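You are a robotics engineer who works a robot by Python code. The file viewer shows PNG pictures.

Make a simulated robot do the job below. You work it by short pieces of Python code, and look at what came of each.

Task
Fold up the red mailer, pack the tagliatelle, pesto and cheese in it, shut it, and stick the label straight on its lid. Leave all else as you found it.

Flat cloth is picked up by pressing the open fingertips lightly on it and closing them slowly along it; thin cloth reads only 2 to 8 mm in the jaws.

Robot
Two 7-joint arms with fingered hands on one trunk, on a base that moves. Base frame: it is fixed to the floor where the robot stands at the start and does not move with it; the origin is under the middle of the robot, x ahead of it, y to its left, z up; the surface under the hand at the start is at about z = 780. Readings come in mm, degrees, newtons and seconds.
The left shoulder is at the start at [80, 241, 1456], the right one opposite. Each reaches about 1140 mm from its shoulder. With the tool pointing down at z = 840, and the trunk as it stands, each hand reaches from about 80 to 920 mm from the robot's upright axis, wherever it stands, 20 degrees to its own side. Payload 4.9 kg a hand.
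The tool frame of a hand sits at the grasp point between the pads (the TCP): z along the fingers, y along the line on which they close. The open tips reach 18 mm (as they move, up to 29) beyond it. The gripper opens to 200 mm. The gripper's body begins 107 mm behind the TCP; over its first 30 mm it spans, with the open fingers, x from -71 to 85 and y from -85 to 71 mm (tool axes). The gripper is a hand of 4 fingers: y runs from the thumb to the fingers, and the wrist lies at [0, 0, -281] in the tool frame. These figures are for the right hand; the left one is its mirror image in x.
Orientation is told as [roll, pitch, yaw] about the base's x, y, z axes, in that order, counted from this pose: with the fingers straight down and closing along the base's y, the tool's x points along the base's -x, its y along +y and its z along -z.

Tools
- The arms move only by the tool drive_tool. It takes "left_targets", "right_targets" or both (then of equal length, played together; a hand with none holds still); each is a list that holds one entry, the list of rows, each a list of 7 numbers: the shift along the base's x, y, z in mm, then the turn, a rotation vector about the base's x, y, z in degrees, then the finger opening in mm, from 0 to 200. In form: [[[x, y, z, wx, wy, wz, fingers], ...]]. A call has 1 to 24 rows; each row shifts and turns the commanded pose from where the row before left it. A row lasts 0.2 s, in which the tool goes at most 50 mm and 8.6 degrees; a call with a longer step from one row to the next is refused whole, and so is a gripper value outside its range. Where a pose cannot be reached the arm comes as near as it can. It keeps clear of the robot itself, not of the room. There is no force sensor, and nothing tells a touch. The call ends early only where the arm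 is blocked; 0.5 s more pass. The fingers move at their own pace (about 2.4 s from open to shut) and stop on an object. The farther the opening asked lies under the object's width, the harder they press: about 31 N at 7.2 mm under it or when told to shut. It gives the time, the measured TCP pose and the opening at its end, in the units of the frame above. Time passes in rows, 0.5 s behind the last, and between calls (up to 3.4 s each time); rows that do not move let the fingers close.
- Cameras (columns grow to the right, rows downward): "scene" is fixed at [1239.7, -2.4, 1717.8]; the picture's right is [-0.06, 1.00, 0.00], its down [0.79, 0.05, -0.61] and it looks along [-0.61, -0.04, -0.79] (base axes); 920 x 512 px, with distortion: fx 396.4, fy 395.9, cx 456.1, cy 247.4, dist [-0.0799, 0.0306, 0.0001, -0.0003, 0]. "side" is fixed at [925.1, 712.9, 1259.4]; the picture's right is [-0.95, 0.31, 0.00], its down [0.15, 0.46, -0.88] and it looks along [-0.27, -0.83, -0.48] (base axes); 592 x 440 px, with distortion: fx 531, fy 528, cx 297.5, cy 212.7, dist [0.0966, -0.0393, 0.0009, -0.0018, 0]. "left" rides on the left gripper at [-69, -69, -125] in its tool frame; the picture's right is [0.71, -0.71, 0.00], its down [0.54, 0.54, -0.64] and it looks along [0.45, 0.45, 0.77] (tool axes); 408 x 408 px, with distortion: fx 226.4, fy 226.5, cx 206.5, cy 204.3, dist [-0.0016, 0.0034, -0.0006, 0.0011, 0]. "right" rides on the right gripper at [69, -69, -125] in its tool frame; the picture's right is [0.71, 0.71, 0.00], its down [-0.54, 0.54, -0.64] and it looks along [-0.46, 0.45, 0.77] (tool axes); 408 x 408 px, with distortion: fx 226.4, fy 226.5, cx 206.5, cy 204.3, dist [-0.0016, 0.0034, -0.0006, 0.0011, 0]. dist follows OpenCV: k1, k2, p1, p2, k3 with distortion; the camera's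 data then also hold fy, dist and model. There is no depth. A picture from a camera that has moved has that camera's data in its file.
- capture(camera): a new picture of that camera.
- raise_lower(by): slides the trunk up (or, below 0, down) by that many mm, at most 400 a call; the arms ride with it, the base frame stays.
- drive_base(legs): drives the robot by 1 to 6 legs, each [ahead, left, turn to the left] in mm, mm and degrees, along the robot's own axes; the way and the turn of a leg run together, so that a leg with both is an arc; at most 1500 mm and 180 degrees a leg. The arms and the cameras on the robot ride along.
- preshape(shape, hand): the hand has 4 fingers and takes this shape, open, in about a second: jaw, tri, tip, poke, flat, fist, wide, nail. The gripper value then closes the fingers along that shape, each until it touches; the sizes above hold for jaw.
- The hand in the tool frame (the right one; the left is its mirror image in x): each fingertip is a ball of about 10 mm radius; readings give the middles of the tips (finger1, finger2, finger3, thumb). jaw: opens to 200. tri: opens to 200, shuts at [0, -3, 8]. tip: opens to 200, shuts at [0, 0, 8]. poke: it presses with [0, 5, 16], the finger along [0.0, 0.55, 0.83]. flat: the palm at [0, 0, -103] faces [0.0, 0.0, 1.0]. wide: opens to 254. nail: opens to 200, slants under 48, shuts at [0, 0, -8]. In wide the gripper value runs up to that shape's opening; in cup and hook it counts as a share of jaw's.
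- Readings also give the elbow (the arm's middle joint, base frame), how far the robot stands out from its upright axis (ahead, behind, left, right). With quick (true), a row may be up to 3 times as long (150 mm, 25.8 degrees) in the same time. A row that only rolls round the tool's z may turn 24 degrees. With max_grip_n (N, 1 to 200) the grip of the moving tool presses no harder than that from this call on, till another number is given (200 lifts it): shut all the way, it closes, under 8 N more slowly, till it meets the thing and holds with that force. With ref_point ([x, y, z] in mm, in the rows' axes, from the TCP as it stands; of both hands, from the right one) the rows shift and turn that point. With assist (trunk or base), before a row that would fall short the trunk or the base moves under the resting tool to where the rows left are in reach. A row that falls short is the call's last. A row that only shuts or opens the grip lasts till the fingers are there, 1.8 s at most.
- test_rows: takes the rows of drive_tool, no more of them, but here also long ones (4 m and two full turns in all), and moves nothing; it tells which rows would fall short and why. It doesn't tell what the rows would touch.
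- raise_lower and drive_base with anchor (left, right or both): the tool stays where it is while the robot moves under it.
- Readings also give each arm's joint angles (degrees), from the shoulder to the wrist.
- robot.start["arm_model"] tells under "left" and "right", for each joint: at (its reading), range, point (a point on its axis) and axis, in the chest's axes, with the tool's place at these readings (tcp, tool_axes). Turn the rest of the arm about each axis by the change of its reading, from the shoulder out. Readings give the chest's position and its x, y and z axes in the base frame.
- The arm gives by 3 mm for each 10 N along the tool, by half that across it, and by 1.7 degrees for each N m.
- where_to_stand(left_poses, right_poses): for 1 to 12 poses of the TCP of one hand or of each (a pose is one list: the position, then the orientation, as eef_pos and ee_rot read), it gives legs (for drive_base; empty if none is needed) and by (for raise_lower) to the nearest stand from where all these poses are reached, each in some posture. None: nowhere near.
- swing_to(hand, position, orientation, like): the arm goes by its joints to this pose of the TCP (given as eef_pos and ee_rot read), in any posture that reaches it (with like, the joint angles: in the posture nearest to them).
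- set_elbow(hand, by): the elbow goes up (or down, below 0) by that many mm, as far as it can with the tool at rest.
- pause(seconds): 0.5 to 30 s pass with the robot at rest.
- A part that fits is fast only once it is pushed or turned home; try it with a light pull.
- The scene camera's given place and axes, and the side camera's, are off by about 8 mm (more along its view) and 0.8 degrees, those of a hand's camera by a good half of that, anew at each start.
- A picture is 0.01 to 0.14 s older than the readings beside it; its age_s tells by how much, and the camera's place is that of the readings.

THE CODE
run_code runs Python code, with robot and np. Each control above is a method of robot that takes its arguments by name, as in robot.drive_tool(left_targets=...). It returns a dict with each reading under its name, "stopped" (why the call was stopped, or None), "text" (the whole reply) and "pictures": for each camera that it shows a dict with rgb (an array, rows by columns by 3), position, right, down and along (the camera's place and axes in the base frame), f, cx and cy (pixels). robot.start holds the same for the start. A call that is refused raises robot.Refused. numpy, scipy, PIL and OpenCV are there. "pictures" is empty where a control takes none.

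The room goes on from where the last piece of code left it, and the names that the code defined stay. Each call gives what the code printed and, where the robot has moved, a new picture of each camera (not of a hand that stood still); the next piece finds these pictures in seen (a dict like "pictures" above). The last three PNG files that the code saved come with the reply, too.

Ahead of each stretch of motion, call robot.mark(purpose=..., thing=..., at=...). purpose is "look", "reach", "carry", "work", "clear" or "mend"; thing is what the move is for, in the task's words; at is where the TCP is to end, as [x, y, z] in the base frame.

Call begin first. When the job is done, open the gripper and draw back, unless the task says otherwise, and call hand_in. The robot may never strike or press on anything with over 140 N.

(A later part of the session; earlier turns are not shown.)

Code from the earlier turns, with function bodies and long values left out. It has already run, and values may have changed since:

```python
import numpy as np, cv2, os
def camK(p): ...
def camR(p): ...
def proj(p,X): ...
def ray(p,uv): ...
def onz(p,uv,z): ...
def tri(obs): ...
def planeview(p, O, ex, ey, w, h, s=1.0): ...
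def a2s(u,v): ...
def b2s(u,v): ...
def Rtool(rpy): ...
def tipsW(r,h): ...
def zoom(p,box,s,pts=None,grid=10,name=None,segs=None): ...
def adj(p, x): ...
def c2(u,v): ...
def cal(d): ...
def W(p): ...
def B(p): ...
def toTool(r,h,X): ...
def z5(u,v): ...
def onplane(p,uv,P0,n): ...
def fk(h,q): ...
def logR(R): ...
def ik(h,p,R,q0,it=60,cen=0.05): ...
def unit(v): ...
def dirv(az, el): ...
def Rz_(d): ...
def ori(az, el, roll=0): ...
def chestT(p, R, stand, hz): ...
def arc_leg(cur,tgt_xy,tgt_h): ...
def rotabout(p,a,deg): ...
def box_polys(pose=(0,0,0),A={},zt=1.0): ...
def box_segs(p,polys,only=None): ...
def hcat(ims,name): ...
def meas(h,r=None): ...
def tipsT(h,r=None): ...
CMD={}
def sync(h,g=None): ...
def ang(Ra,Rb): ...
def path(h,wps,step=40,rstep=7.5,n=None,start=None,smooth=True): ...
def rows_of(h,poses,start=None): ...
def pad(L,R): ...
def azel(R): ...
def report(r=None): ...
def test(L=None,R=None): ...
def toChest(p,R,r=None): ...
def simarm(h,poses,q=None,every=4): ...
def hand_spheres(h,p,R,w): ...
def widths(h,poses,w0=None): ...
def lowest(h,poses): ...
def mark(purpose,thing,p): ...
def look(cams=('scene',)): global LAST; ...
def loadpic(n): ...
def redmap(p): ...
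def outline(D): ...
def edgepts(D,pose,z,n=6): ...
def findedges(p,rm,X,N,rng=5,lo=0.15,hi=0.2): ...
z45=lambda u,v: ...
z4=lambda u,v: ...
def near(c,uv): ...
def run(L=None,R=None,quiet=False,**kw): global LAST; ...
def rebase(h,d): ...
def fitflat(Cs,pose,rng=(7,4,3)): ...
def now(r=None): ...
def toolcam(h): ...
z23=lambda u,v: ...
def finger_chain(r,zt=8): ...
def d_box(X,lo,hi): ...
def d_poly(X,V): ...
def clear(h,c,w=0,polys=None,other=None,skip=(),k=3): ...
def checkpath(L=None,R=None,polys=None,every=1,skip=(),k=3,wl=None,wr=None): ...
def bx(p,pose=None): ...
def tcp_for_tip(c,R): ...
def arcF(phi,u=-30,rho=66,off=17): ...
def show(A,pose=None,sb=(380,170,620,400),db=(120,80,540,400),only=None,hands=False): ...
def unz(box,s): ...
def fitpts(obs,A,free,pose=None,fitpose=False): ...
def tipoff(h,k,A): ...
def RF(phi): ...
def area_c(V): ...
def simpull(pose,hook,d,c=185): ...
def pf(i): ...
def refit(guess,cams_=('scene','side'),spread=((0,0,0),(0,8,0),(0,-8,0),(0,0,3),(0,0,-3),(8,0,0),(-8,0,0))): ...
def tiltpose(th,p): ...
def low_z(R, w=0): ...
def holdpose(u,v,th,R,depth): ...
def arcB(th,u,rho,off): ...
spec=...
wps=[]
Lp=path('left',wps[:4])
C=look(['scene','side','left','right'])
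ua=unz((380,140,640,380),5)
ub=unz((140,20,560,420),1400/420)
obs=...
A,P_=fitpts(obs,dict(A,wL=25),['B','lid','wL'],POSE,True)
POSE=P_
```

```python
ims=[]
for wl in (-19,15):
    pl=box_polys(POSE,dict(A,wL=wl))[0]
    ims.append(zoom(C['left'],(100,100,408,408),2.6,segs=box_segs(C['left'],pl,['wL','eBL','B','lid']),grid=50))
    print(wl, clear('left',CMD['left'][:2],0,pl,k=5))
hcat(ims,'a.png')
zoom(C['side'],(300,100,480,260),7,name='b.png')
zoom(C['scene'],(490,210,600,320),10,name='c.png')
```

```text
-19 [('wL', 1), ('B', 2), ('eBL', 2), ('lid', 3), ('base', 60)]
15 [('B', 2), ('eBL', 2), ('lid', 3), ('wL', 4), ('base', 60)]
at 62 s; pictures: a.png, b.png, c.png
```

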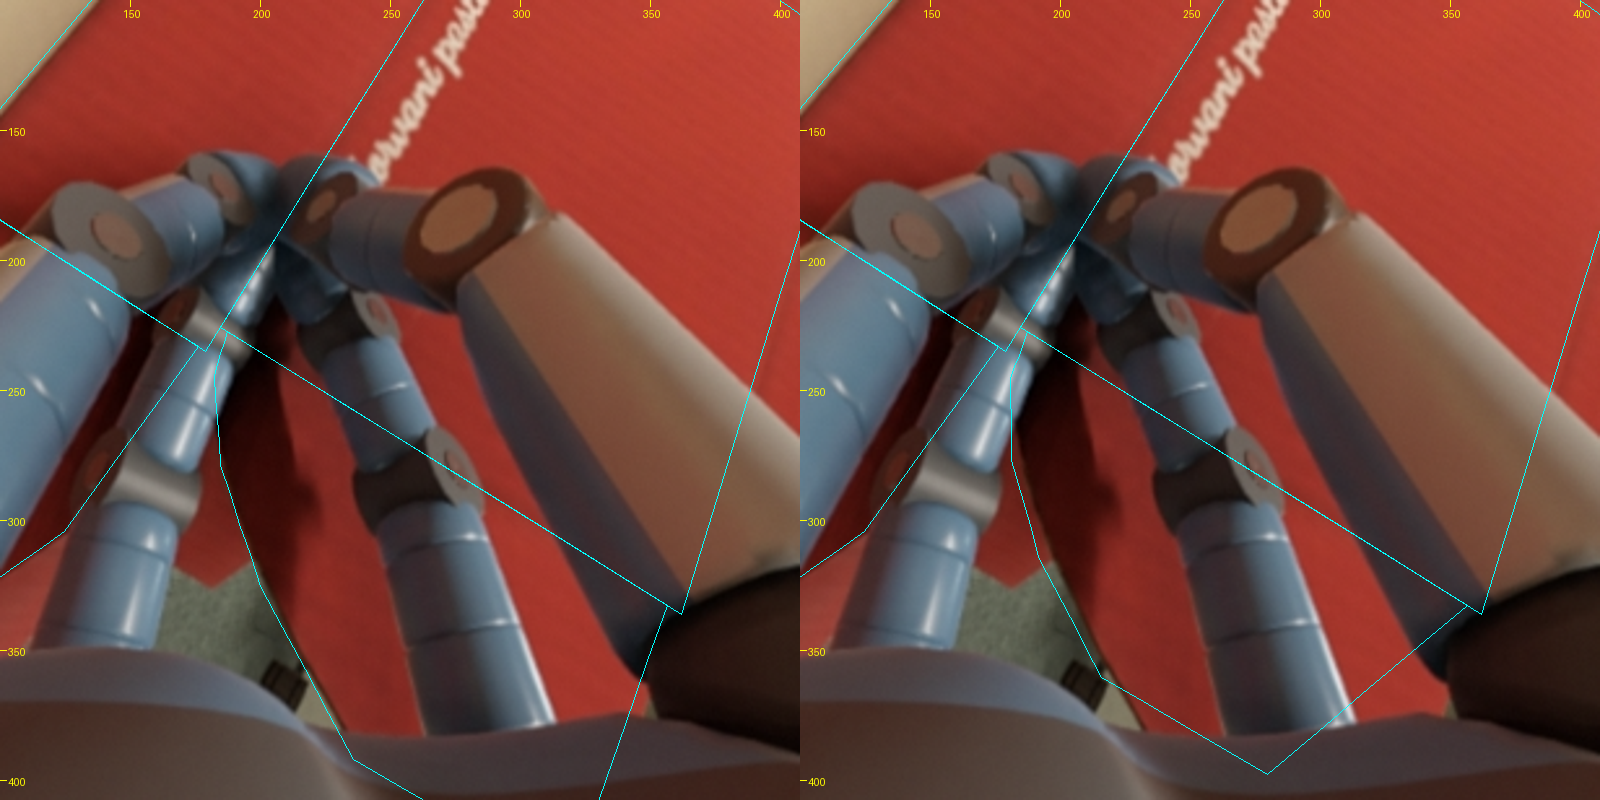

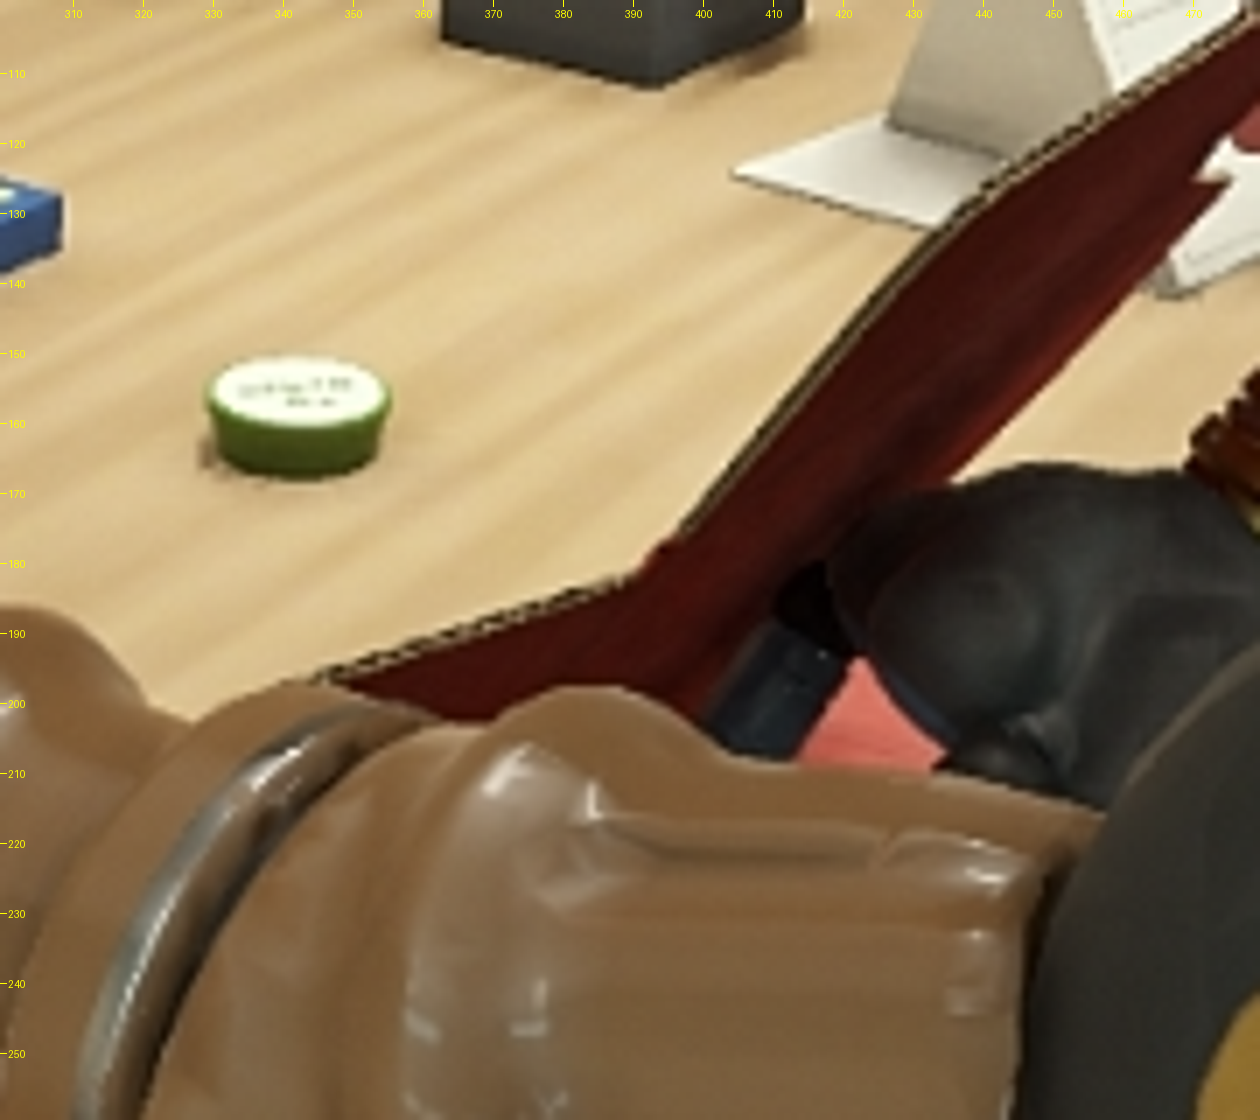

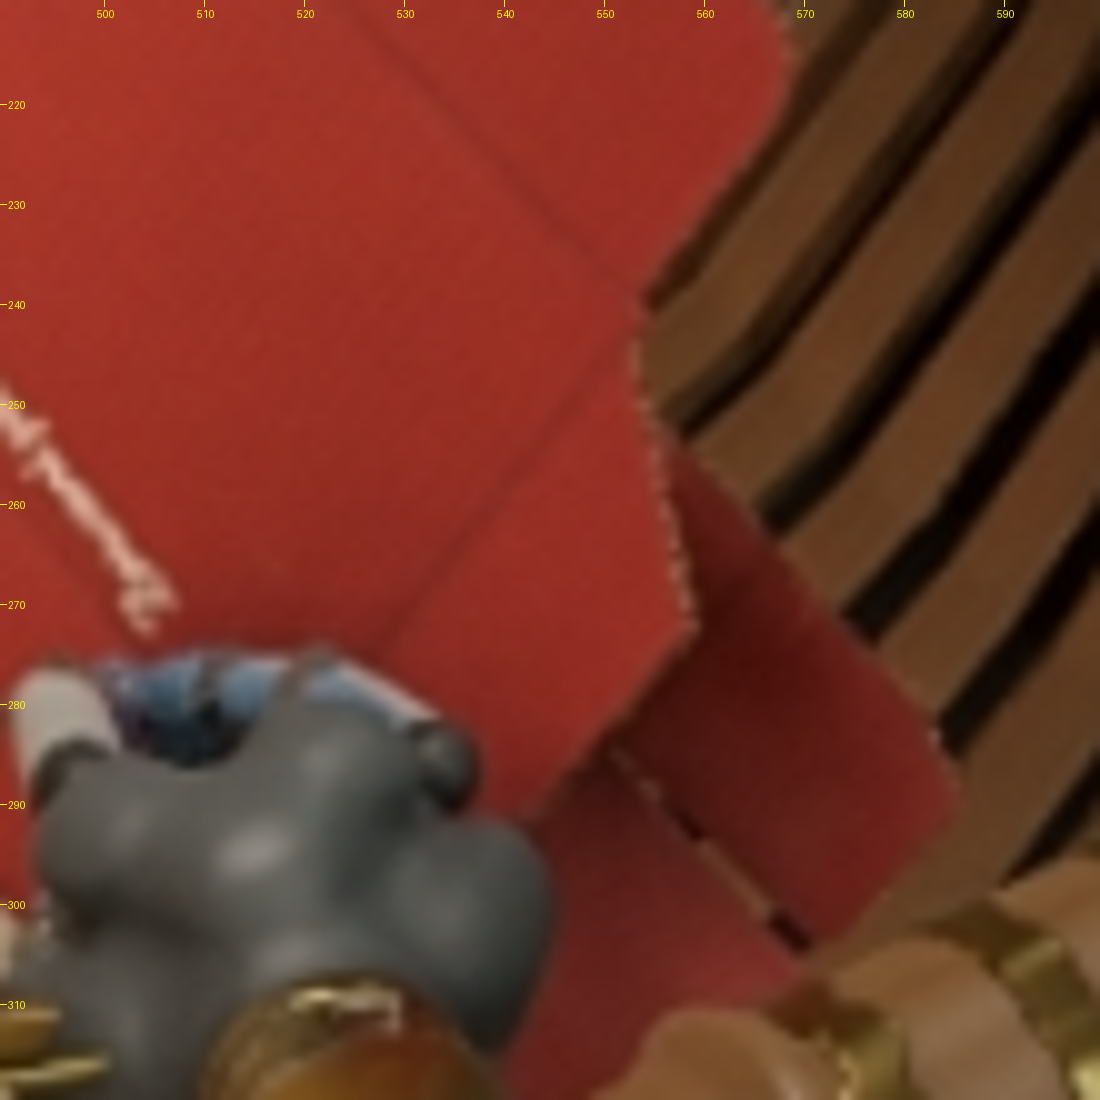

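```python
def earpt(sx,sy,th,e,r=60,rho=42,off=17):
    t=np.radians(th); e=np.radians(e)
    a=np.array([0,sy*np.cos(t),np.sin(t)]); nin=np.array([0,-sy*np.sin(t),np.cos(t)]); o=np.array([sx,0,0.])
    rr=np.cos(e)*o+np.sin(e)*nin; m=np.sin(e)*o-np.cos(e)*nin
    return bx(np.array([sx*129,sy*86,1.])+rho*a+r*rr+off*m)
for roll in (45,135,225):
    R=ori(90,35,roll); print(roll, R@np.array([-69,-69,-125]))
spec=[(108,-98,82,20,116,31,135),(88,-112,82,26,110,28,135),(68,-135,70,36,104,26,135),(60,-180,46,34,100,26,135)]
wps=[]
for th,u,rho,off,az,el,ro in spec:
    R=ori(az,el,ro); wps.append((tcp_for_tip(arcB(th,u,rho,off),R),R,0,22))
    pl=box_polys(POSE,dict(F=62,B=max(th,61),lid=-2,wL=-12))[0]
    print(th,wps[-1][0],clear('left',wps[-1][:2],0,pl,k=5))
Lp=path('left',wps); print(len(Lp)); test(Lp); checkpath(L=Lp,every=2)
```

```text
45 [-158.4    0.    -8.2]
135 [-102.4   97.6   71.7]
225 [-46.4  -0.  151.6]
108 [-64.7 -59.4  89.8] [('B', 0), ('eBL', 0), ('wL', 1), ('lid', 2), ('base', 66)]
88 [-77.7 -24.3  86.3] [('wL', -12), ('lid', -1), ('eBL', 3), ('B', 7), ('table', 64)]
68 [-99.7   6.6  56.4] [('wL', -5), ('eBL', 2), ('B', 10), ('lid', 17), ('table', 33)]
60 [-145.1    0.9   27.8] [('eBL', -12), ('tray', 2), ('table', 5), ('cart', 12), ('iL', 26)]
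8
8 rows: every row is in reach
left fingertips at the last pose, as now bent (base frame): [[812.0, 79.0, 798.0], [806.0, 90.0, 796.0], [803.0, 87.0, 808.0], [808.0, 76.0, 809.0]]
0 L [-64, -66, 89] [('table', 68), ('hand', 94), ('tray', 121)] | R [13, -163, 19] [('table', -2), ('trunk', 159), ('cart', 289)]
2 L [-77, -26, 87] [('table', 64), ('tray', 100), ('cart', 109)] | R [13, -163, 19] [('table', -2), ('trunk', 159), ('cart', 289)]
4 L [-95, 5, 62] [('table', 40), ('tray', 62), ('cart', 74)] | R [13, -163, 19] [('table', -2), ('trunk', 159), ('cart', 289)]
6 L [-125, 5, 38] [('table', 15), ('tray', 22), ('cart', 34)] | R [13, -163, 19] [('table', -2), ('trunk', 159), ('cart', 289)]
7 L [-145, 1, 28] [('tray', 2), ('table', 5), ('cart', 12)] | R [13, -163, 19] [('table', -2), ('trunk', 159), ('cart', 289)]
at 62 s; pictures: scene, side
```

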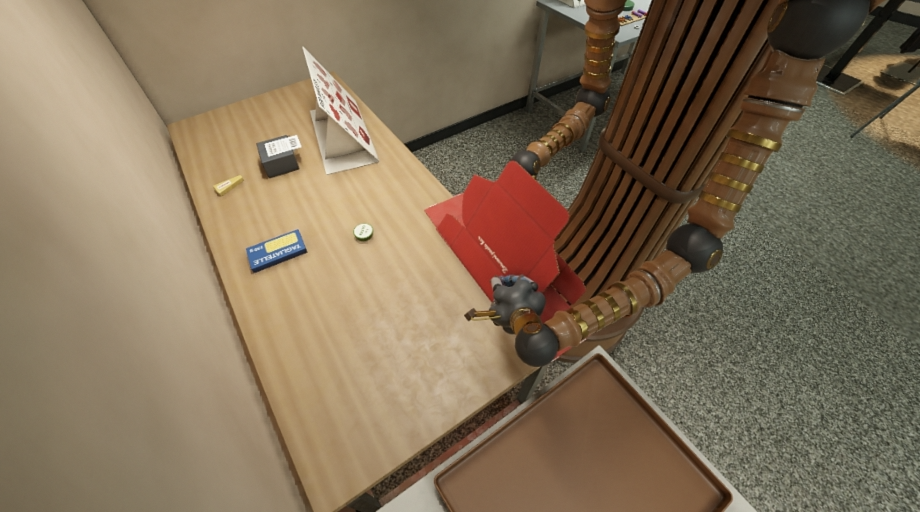

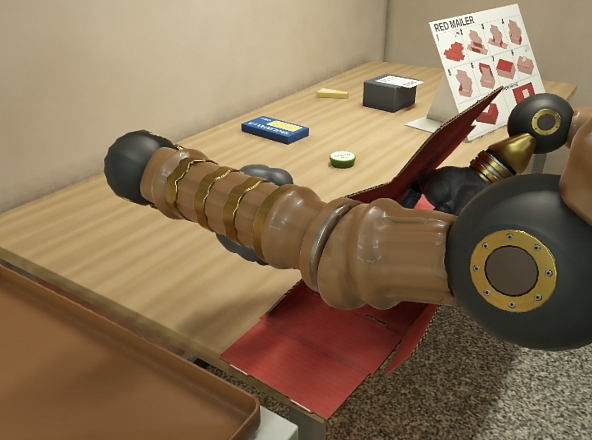

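```python
spec=[(108,-98,82,20,116,31,135),(88,-112,82,26,110,29,135),(68,-138,72,35,105,29,135),(60,-178,56,32,102,30,135)]
wps=[]
for th,u,rho,off,az,el,ro in spec:
    R=ori(az,el,ro); wps.append((tcp_for_tip(arcB(th,u,rho,off),R),R,0,22))
Lp=path('left',wps)
pr,Rr,_=CMD['right']
Rp=path('right',[(pr+np.array([0,0,-3.5]),Rr,0,22)],n=len(Lp))
checkpath(L=Lp[-1:])
mark('reach','red mailer: back left ear',wps[-1][0])
run(Lp,Rp)
C=look(['scene','side','left','right'])
A=dict(F=62,B=62,lid=-2,eFL=-8,eFR=-8,wL=-5)
show(A,POSE,sb=(380,140,640,380),db=(140,20,560,440))
```

```text
0 L [-143, 4, 38] [('table', 16), ('tray', 18), ('cart', 30)] | R [13, -163, 19] [('table', -2), ('trunk', 159), ('cart', 289)]
left pos [-141.2    7.3   37.8] err [ 1.4  3.  -0.2] roterr [ 0.3 -0.1 -0.4] azelroll [102.2  30.  135.4] w 0.2 q [33.6, 36.7, -39.9, 41.8, 79.8, -95.8, 111.1] elbow [-325. -323.  337.]
   tips [[-135.9, 12.4, 28.5], [-137.5, -0.4, 27.1], [-132.2, 0.0, 37.9], [-128.6, 11.9, 39.1]]
right pos [  14.1 -163.8   22.3] err [ 1.5 -0.6  6.5] roterr [ 0.4  0.  -0.1] azelroll [-44.6  47.7  44.6] w 0.2 q [0.1, -17.1, -19.8, 111.0, 16.3, -58.0, 11.0] elbow [ 267. -696.  236.]
   tips [[-0.2, -160.5, 21.7], [8.5, -153.3, 20.9], [17.8, -154.9, 13.1], [9.7, -164.6, 13.7]]
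t 64.7 stopped None chest z 1456.0 {"left joints allow a turn about the tool's z of": [280.0, -60.0], "right joints allow a turn about the tool's z of": [50.0, -200.0]}
at 65 s; pictures: scene, left, side, a.png, b.png
```

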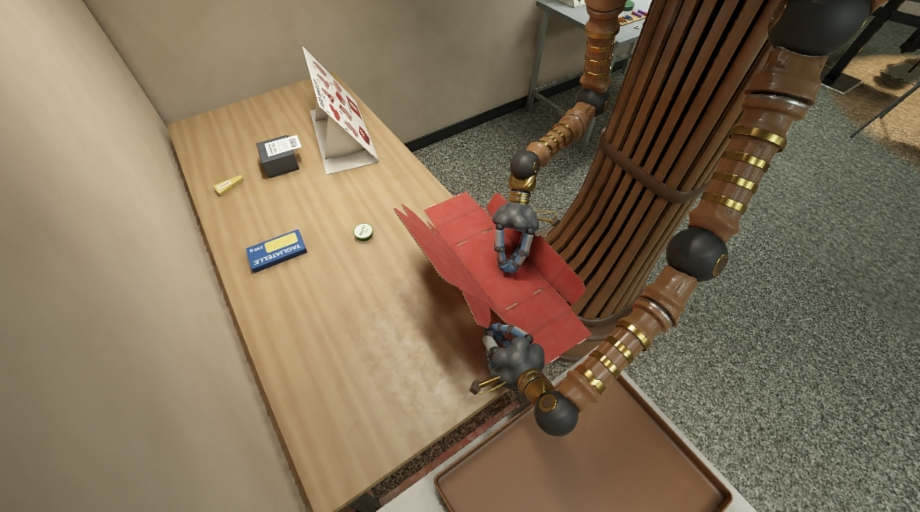

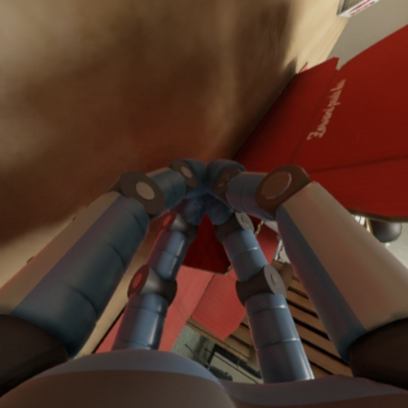

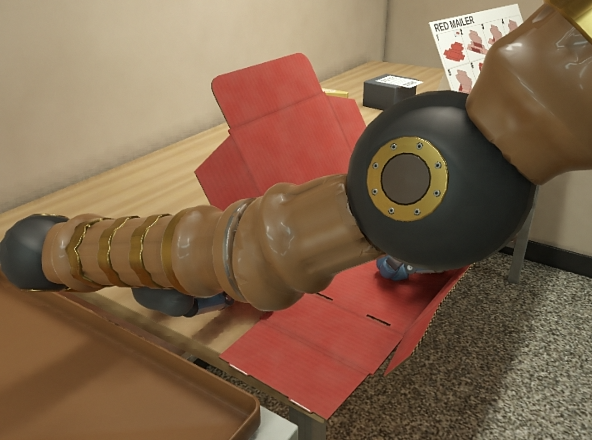

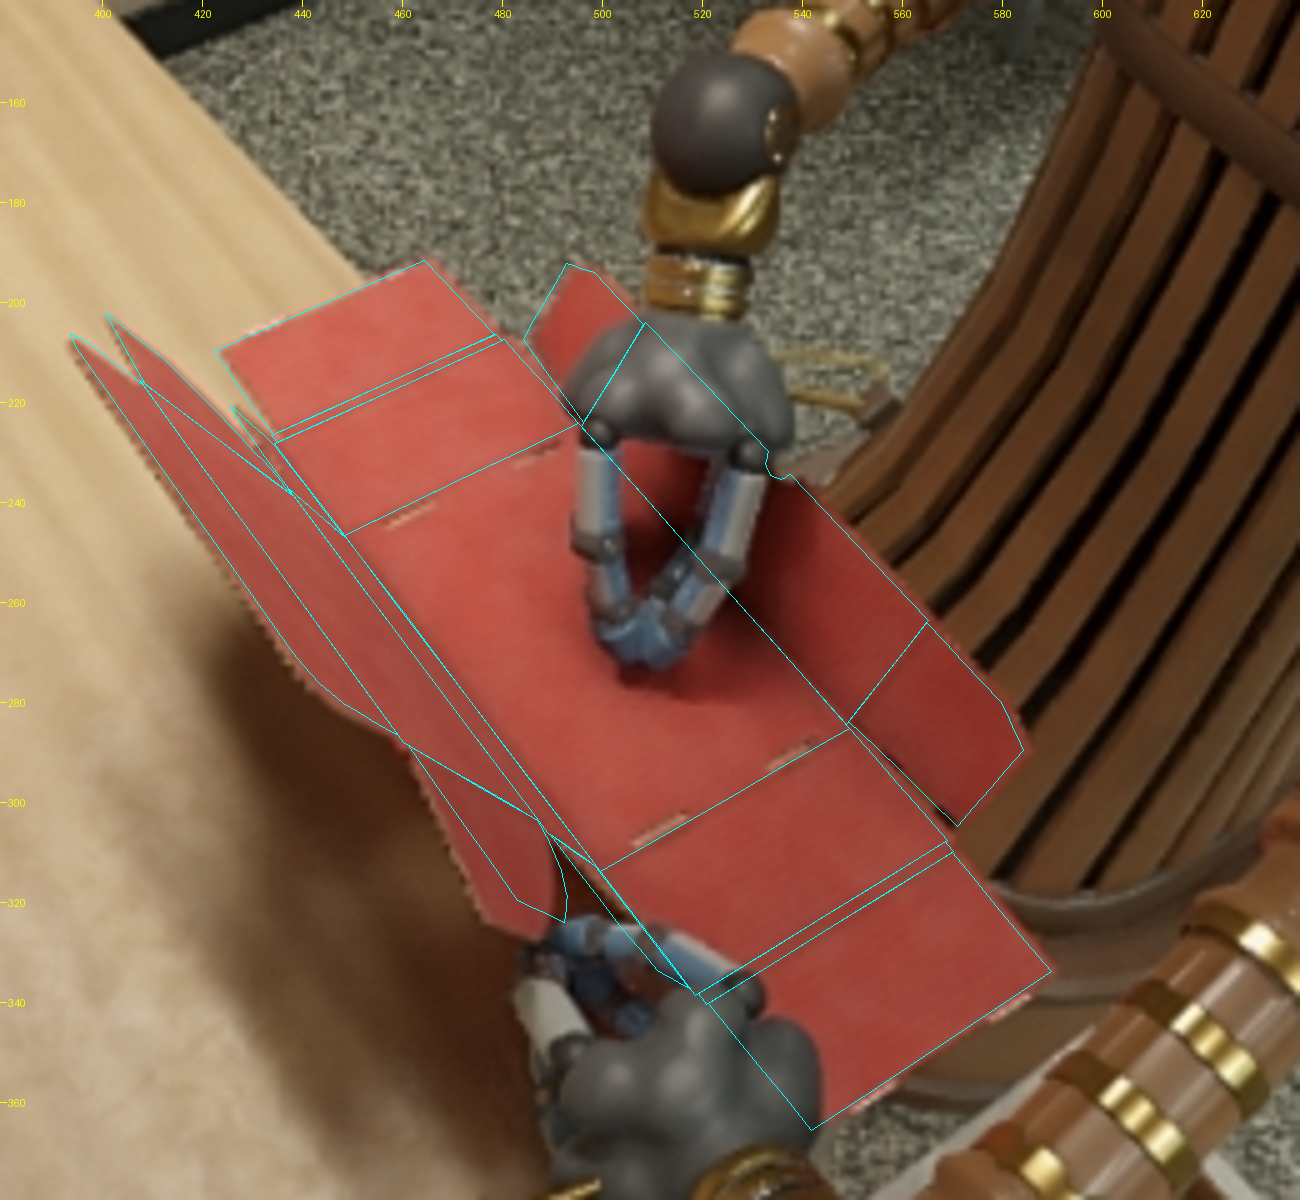

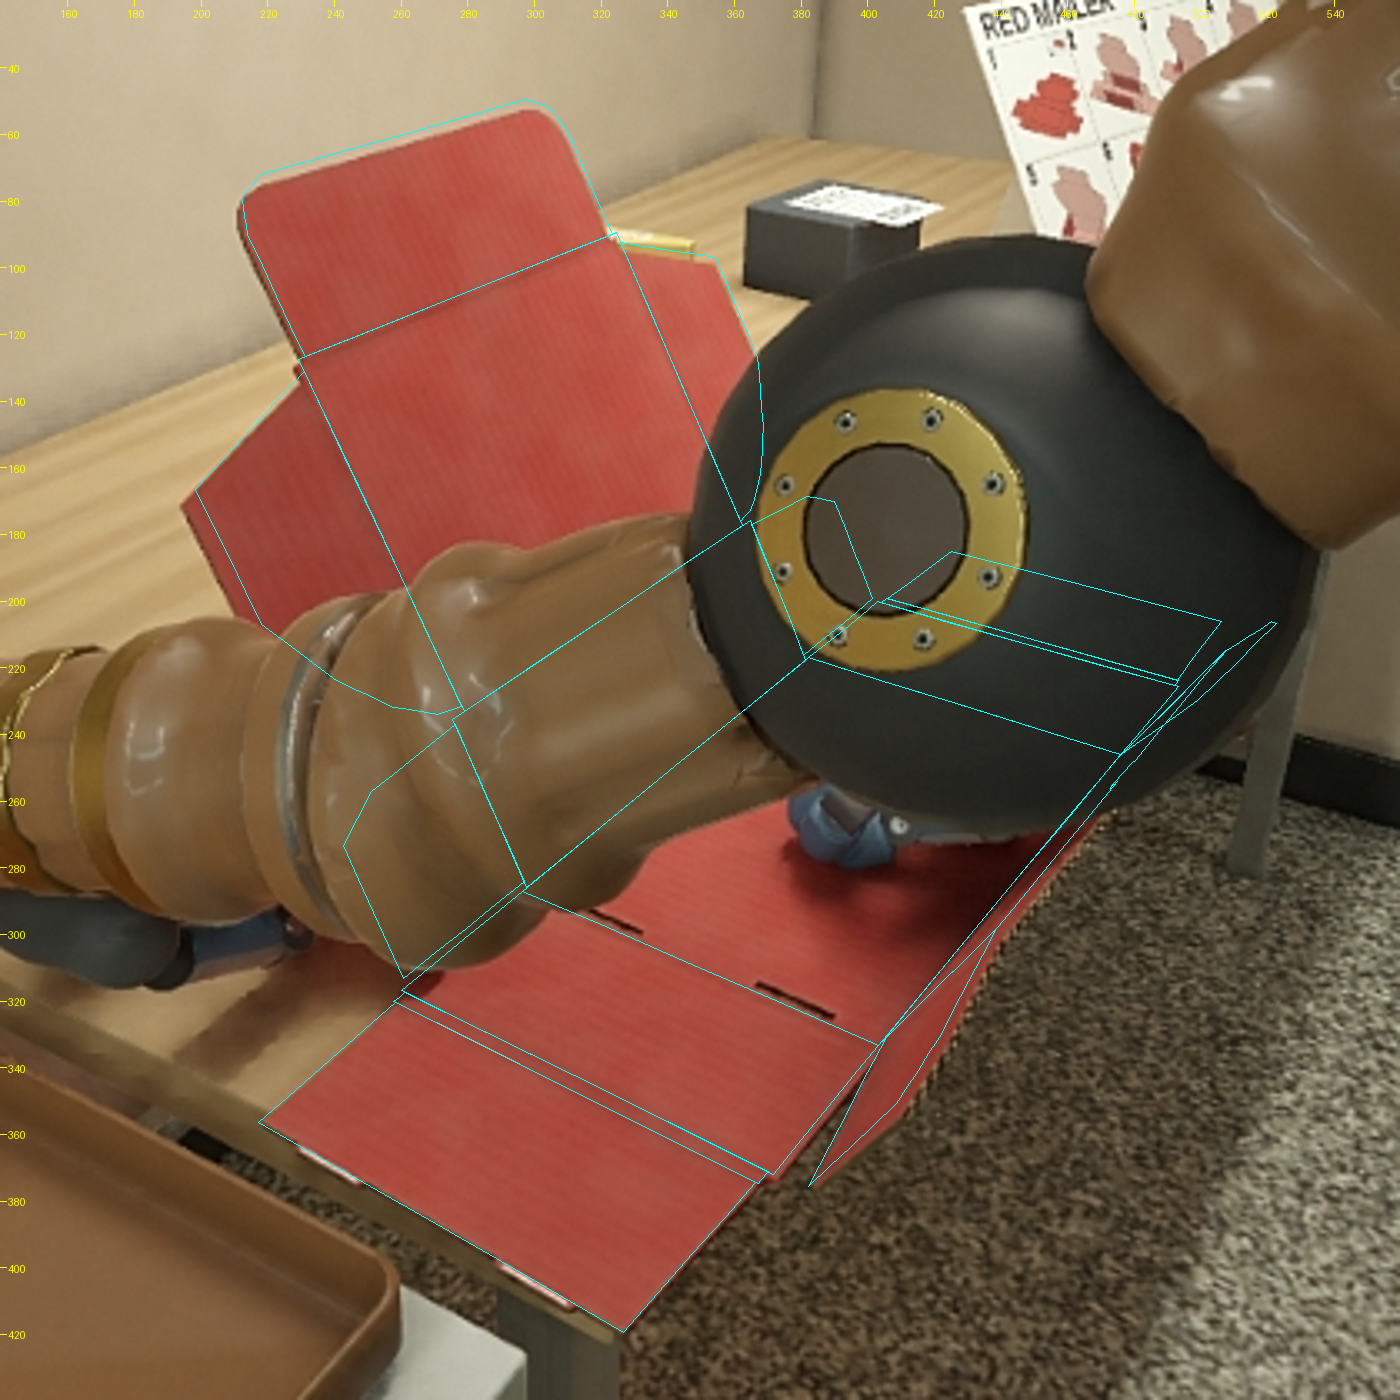

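```python
spec=[(66,30,58,48,22,100,31),(66,60,58,45,18,95,33),(63,90,58,42,17,88,35),(58,120,58,42,17,80,37),(55,147,58,42,17,72,40)]
wps=[]
for th,e,r,rho,off,az,el in spec:
    R=ori(az,el,135); wps.append((tcp_for_tip(earpt(-1,1,th,e,r,rho,off),R),R,0,20))
    pl=box_polys(POSE,dict(F=62,B=th,lid=-2,wL=-17,eBL=e))[0]
    print(e,wps[-1][0],clear('left',wps[-1][:2],0,pl,k=5), clear('right',CMD['right'][:2],0,pl,k=4))
Lp=path('left',wps); print(len(Lp)); test(Lp); checkpath(L=Lp,every=2)
```

```text
30 [-156.8  -40.7   53.5] [('eBL', -7), ('tray', 18), ('bL', 30), ('L', 30), ('iL', 30)] [('base', -8), ('F', -8), ('table', -6), ('eFR', 42)]
60 [-141.4  -71.9   63.8] [('eBL', -1), ('tray', 40), ('L', 41), ('table', 43), ('bL', 43)] [('base', -8), ('F', -8), ('table', -6), ('eFR', 42)]
90 [-114.3  -87.2   69.9] [('eBL', 1), ('B', 43), ('L', 47), ('table', 49), ('base', 49)] [('base', -8), ('F', -8), ('table', -6), ('eFR', 42)]
120 [-82.5 -84.5  73.2] [('eBL', 2), ('B', 37), ('lid', 47), ('wL', 48), ('base', 50)] [('base', -8), ('F', -8), ('table', -6), ('eFR', 42)]
147 [-56.3 -72.4  67.5] [('eBL', 2), ('B', 27), ('lid', 37), ('wL', 42), ('base', 44)] [('base', -8), ('F', -8), ('table', -6), ('eFR', 42)]
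9
9 rows: every row is in reach
left fingertips at the last pose, as now bent (base frame): [[702.0, 84.0, 836.0], [692.0, 91.0, 835.0], [689.0, 84.0, 845.0], [699.0, 77.0, 846.0]]
0 L [-153, -14, 44] [('tray', 13), ('table', 23), ('cart', 32)] | R [13, -163, 16] [('table', -6), ('trunk', 159), ('cart', 289)]
2 L [-155, -50, 57] [('tray', 23), ('table', 35), ('cart', 46)] | R [13, -163, 16] [('table', -6), ('trunk', 159), ('cart', 289)]
4 L [-131, -81, 67] [('table', 46), ('tray', 51), ('cart', 69)] | R [13, -163, 16] [('table', -6), ('trunk', 159), ('cart', 289)]
6 L [-93, -86, 73] [('table', 52), ('tray', 89), ('hand', 95)] | R [13, -163, 16] [('table', -6), ('trunk', 159), ('cart', 289)]
8 L [-56, -72, 67] [('table', 46), ('hand', 79), ('tray', 127)] | R [13, -163, 16] [('table', -6), ('trunk', 159), ('cart', 289)]
at 65 s; pictures: scene, side
```

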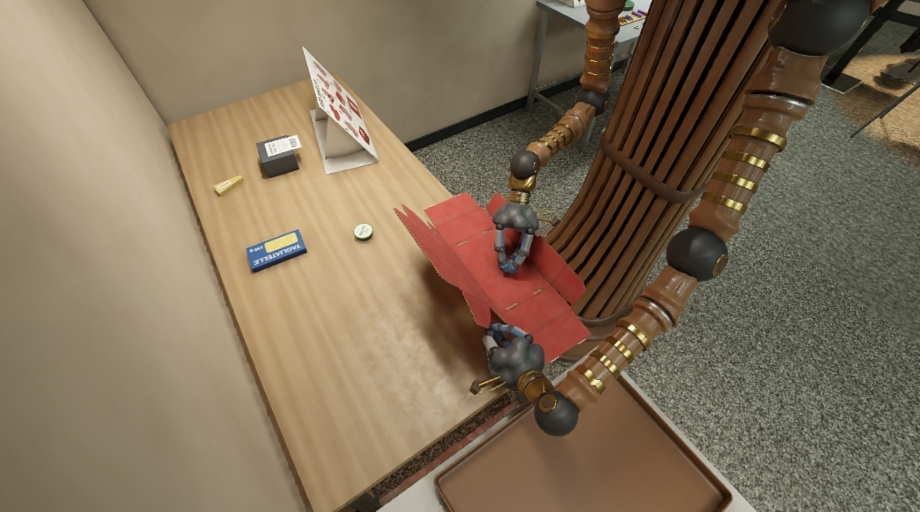

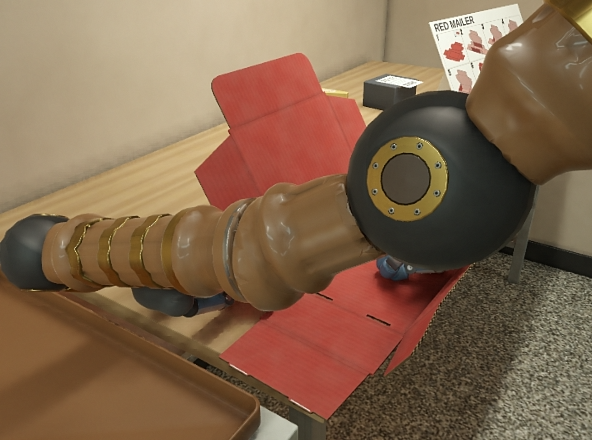

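```python
spec=[(66,30,58,48,22,100,33),(66,60,58,45,18,95,35),(63,90,58,42,17,88,36),(58,120,58,42,17,80,38),(55,147,58,42,17,72,40)]
wps=[]
for th,e,r,rho,off,az,el in spec:
    R=ori(az,el,135); wps.append((tcp_for_tip(earpt(-1,1,th,e,r,rho,off),R),R,0,20))
Lp=path('left',wps)
mark('work','red mailer: back left ear',wps[-1][0])
run(Lp)
C=look(['scene','side','left','right'])
A=dict(F=62,B=55,lid=-2,eFL=-8,eFR=-8,wL=-17,eBL=147)
show(A,POSE,sb=(400,200,620,400),db=(140,40,500,380))
pl=box_polys(POSE,A)[0]
hcat([zoom(C[h],(0,0,408,408),2,segs=box_segs(C[h],pl,['eBL','B','lid']),grid=50) for h in ('left','right')],'c.png')
```

```text
left pos [-55.6 -72.4  66.3] err [ 0.7  0.  -1.2] roterr [ 0.1 -0.  -0.3] azelroll [ 72.3  39.9 135. ] w 0.2 q [53.9, -0.4, -43.5, 98.6, 48.9, -88.3, 147.2] elbow [-200. -551.  228.]
   tips [[-54.7, -65.2, 55.7], [-51.0, -79.1, 54.0], [-42.8, -74.6, 64.9], [-46.1, -62.8, 66.3]]
right pos [  14.1 -163.7   22.3] err [ 1.5 -0.5  6.5] roterr [ 0.4  0.1 -0.1] azelroll [-44.7  47.7  44.7] w 0.2 q [0.1, -16.9, -19.8, 110.8, 16.4, -58.0, 11.0] elbow [ 271. -693.  238.]
   tips [[-0.2, -160.4, 21.7], [8.6, -153.2, 20.9], [17.9, -154.8, 13.1], [9.7, -164.6, 13.8]]
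t 67.7 stopped None chest z 1456.8 {"left joints allow a turn about the tool's z of": [320.0, -20.0]}
at 68 s; pictures: scene, left, side, a.png, b.png, c.png
```

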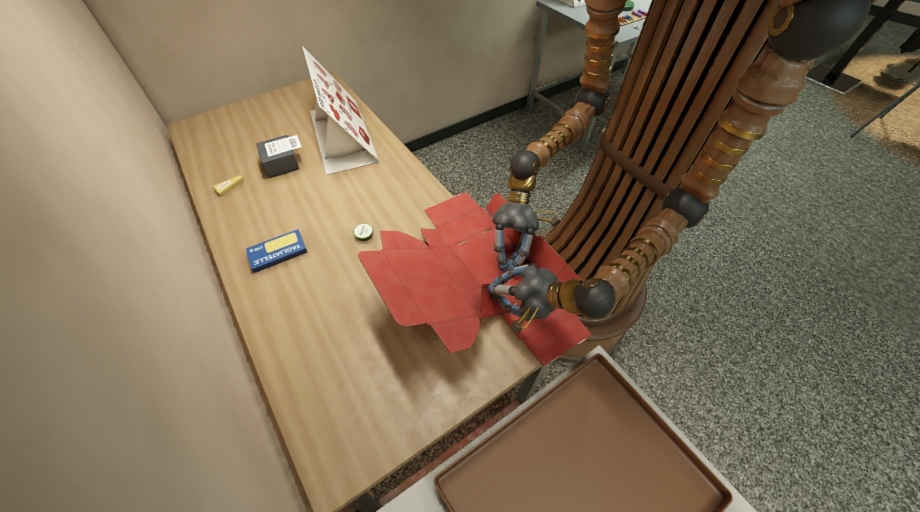

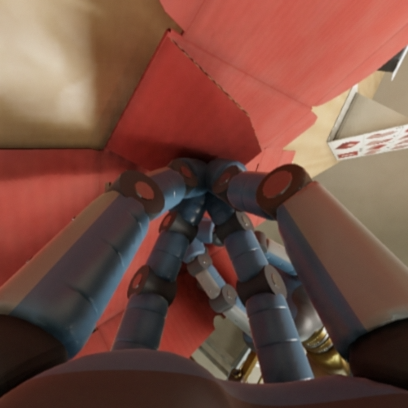

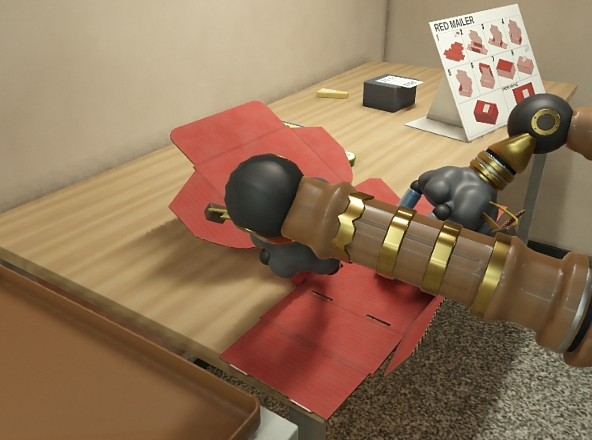

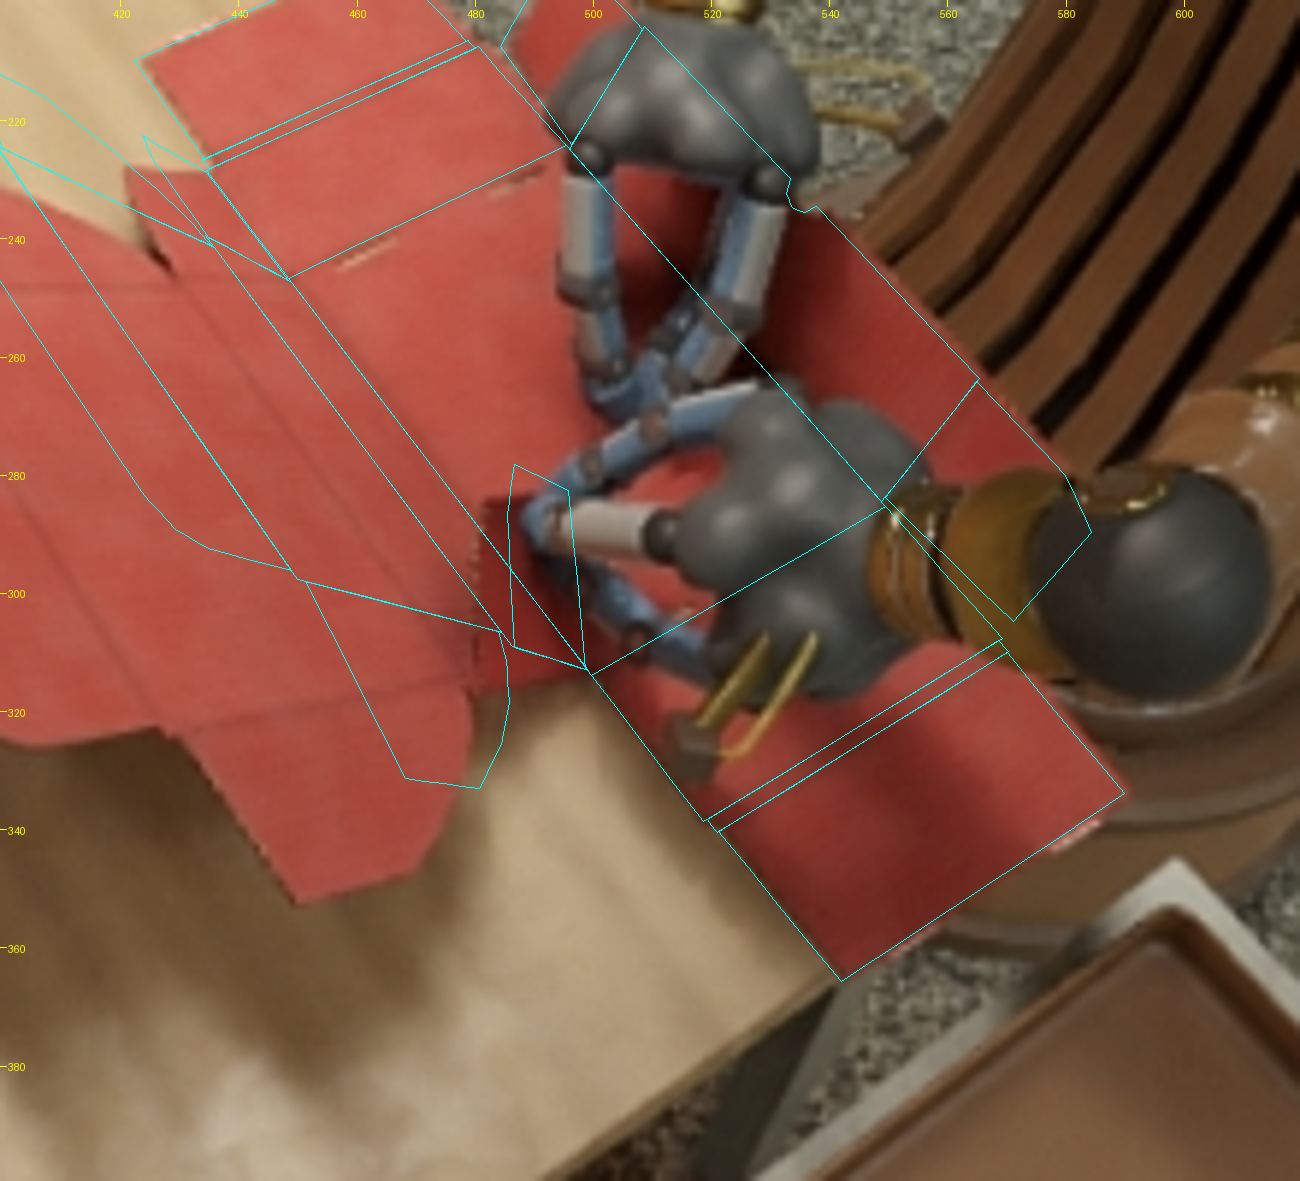

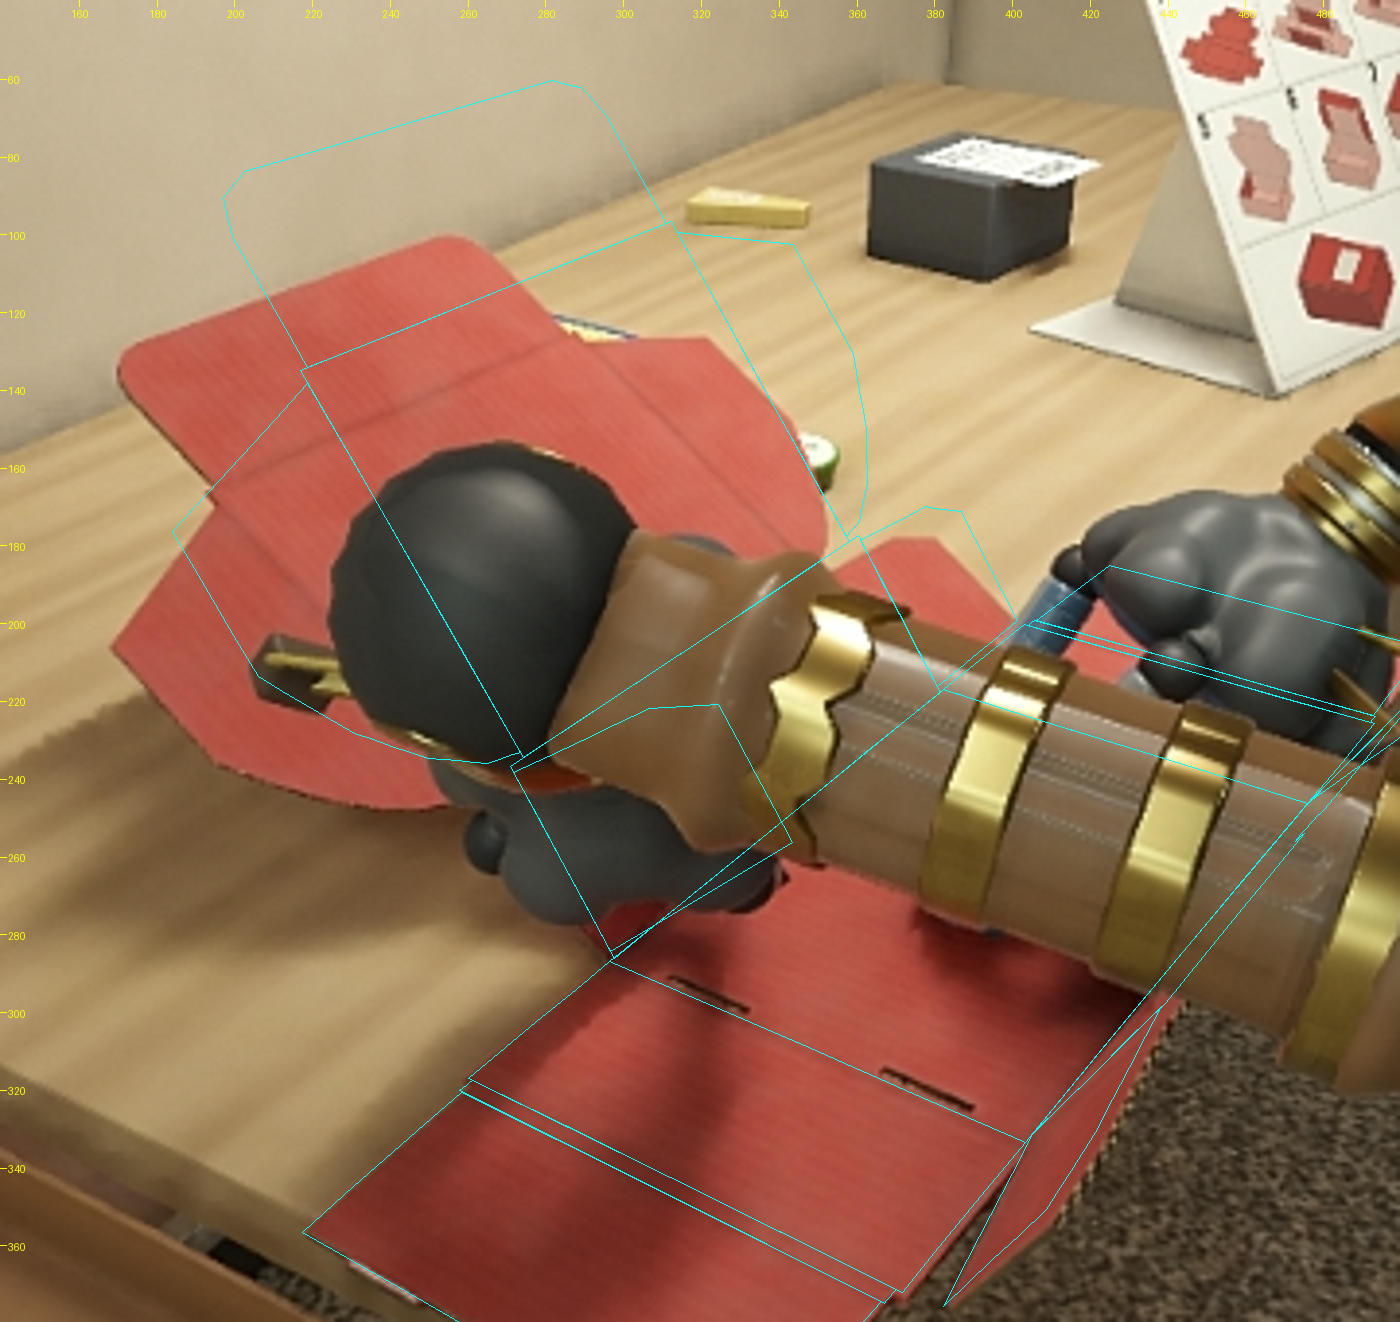

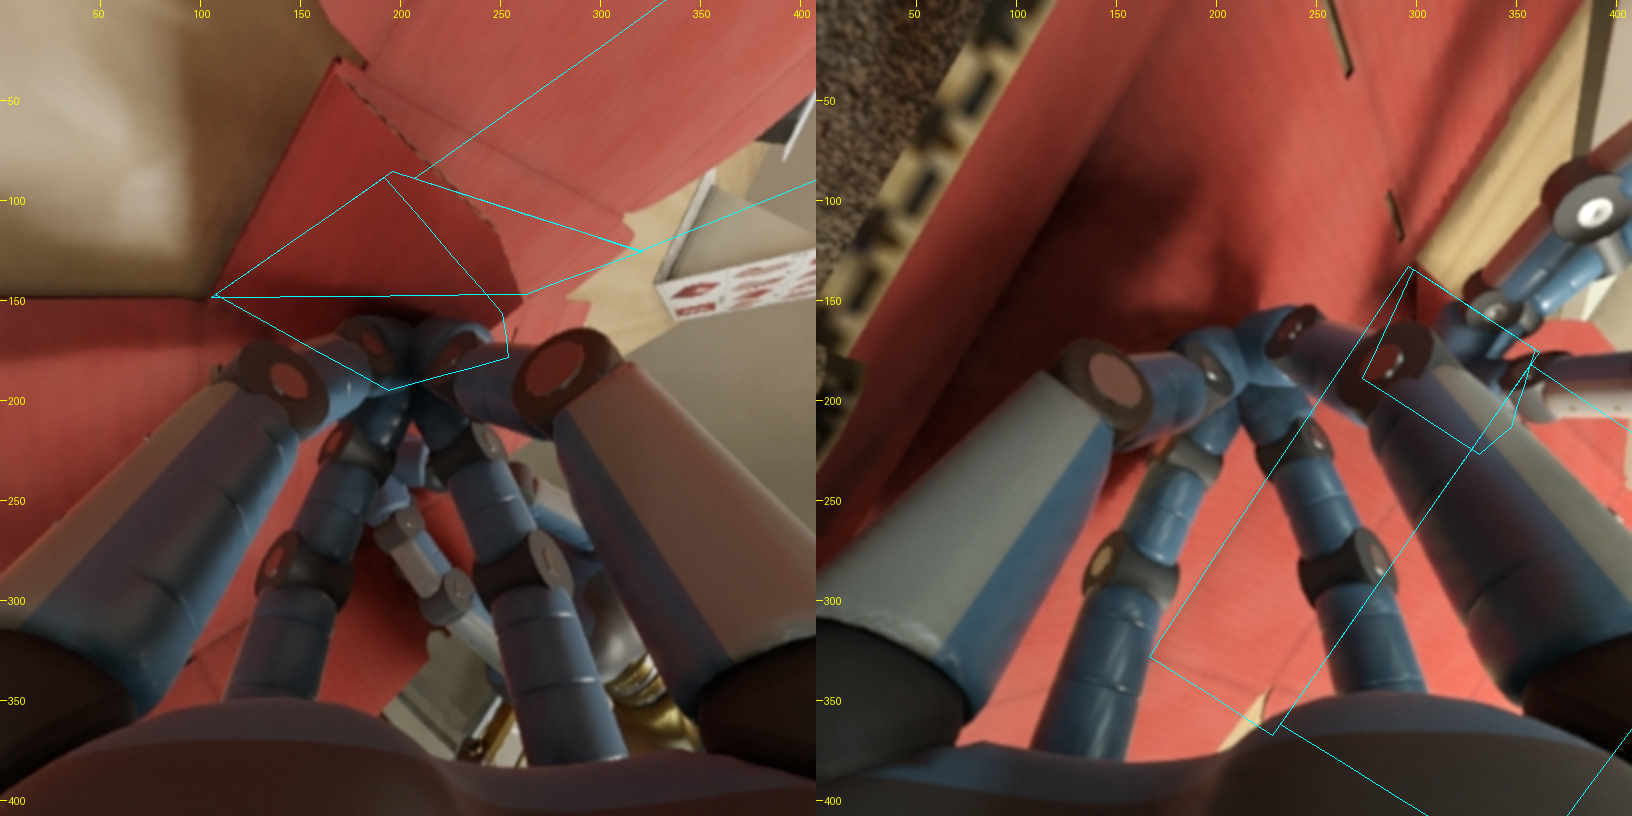

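```python
ua=unz((400,200,620,400),1300/220); ub=unz((140,40,500,380),1400/360); uc=unz((0,0,408,408),2)
obs=[('left','eBL',(-129,167),uc(337,60)),('left','eBL',(-211.9,151),uc(522,298)),('left','eBL',(-187,163),uc(492,228)),
('scene','eBL',(-211.9,151),ua(488,498)),('scene','eBL',(-129,167),ua(474,692)),('scene','eBR',(211.9,151),ua(126,168)),('scene','lid',(-121,337.5),ua(162,732)),('side','lid',(121,337.5),ub(580,340)),('side','lid',(-121,337.5),ub(213,492)),('scene','wL',(-196,305),ua(297,905)),('side','wL',(-196,305),ub(110,648))]
A,_=fitpts(obs,dict(A,B=35),['B','lid','eBL','wL'],POSE,False)
```

```text
{'B': 34.5, 'lid': -1.2, 'eBL': 139.5, 'wL': -16.5} [] [-0.7  1.9  2.2  0.   4.5 -0.2 -1.4 -0.4 -0.4  0.1 -1.8  0.3 -0.4  0.7 -2.8 -2.7 -2.3 -0.7 -0.5  0.5 -1.6 -0.9]
at 68 s; pictures: none, as the robot has not moved
```

```python
def LW(c,az,el,ro,step=30,g=0):
    R=ori(az,el,ro); return (tcp_for_tip(np.array(c,float),R),R,g,step)
for ro in (135,):
    wps=[LW(earpt(-1,1,45,112,60,45,19),76,39,135,25),LW(earpt(-1,1,55,68,66,45,25),80,38,135,30),LW(bx([-212,0,85]),82,37,135,40),LW(bx([-226,-95,88]),82,36,135,40),LW(bx([-212,-148,58]),80,35,135,30),LW(earpt(-1,-1,62,-8,58,52,27),78,34,135,25)]
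    Lp=path('left',wps); print(len(Lp)); simarm('left',Lp,every=3)
    pl=box_polys(POSE,dict(F=62,B=55,lid=-2,wL=-17,eBL=66,eFL=-8,eFR=-8))[0]
    checkpath(L=Lp,polys=pl,every=2)
test(Lp)
```

```text
12
  left 2 [ 53.   7. -37.  91.  56. -96. 139.] 0 0 elbow [-249. -515.  238.]
  left 5 [  81.    1.  -52.   99.   54. -111.  131.] 0 0 elbow [-219. -553.  230.]
  left 8 [-44. -30.  56. 109.  79. -88. 138.] 0 0 elbow [-365. -707.  277.]
  left 11 [-34. -30.  43. 106.  77. -81. 134.] 0 0 elbow [-336. -733.  274.]
0 L [-77, -70, 80] [('eBL', -11), ('B', 33), ('lid', 41)] | R [13, -163, 16] [('base', -8), ('F', -8), ('table', -6)]
2 L [-132, -70, 75] [('eBL', -10), ('B', 47), ('L', 52)] | R [13, -163, 16] [('base', -8), ('F', -8), ('table', -6)]
4 L [-175, -116, 87] [('eBL', 33), ('tray', 57), ('L', 64)] | R [13, -163, 16] [('base', -8), ('F', -8), ('table', -6)]
6 L [-196, -194, 93] [('eFL', 55), ('tray', 56), ('iL', 70)] | R [13, -163, 16] [('base', -8), ('F', -8), ('table', -6)]
8 L [-198, -262, 85] [('eFL', 15), ('tray', 68), ('iL', 69)] | R [13, -163, 16] [('base', -8), ('F', -8), ('table', -6)]
10 L [-180, -286, 52] [('eFL', -1), ('L', 55), ('bL', 55)] | R [13, -163, 16] [('base', -8), ('F', -8), ('table', -6)]
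11 L [-159, -281, 36] [('eFL', -12), ('L', 39), ('bL', 41)] | R [13, -163, 16] [('base', -8), ('F', -8), ('table', -6)]
12 rows: every row is in reach
left fingertips at the last pose, as now bent (base frame): [[653.0, 310.0, 804.0], [643.0, 319.0, 802.0], [639.0, 312.0, 814.0], [649.0, 304.0, 815.0]]
at 68 s; pictures: scene, side
```

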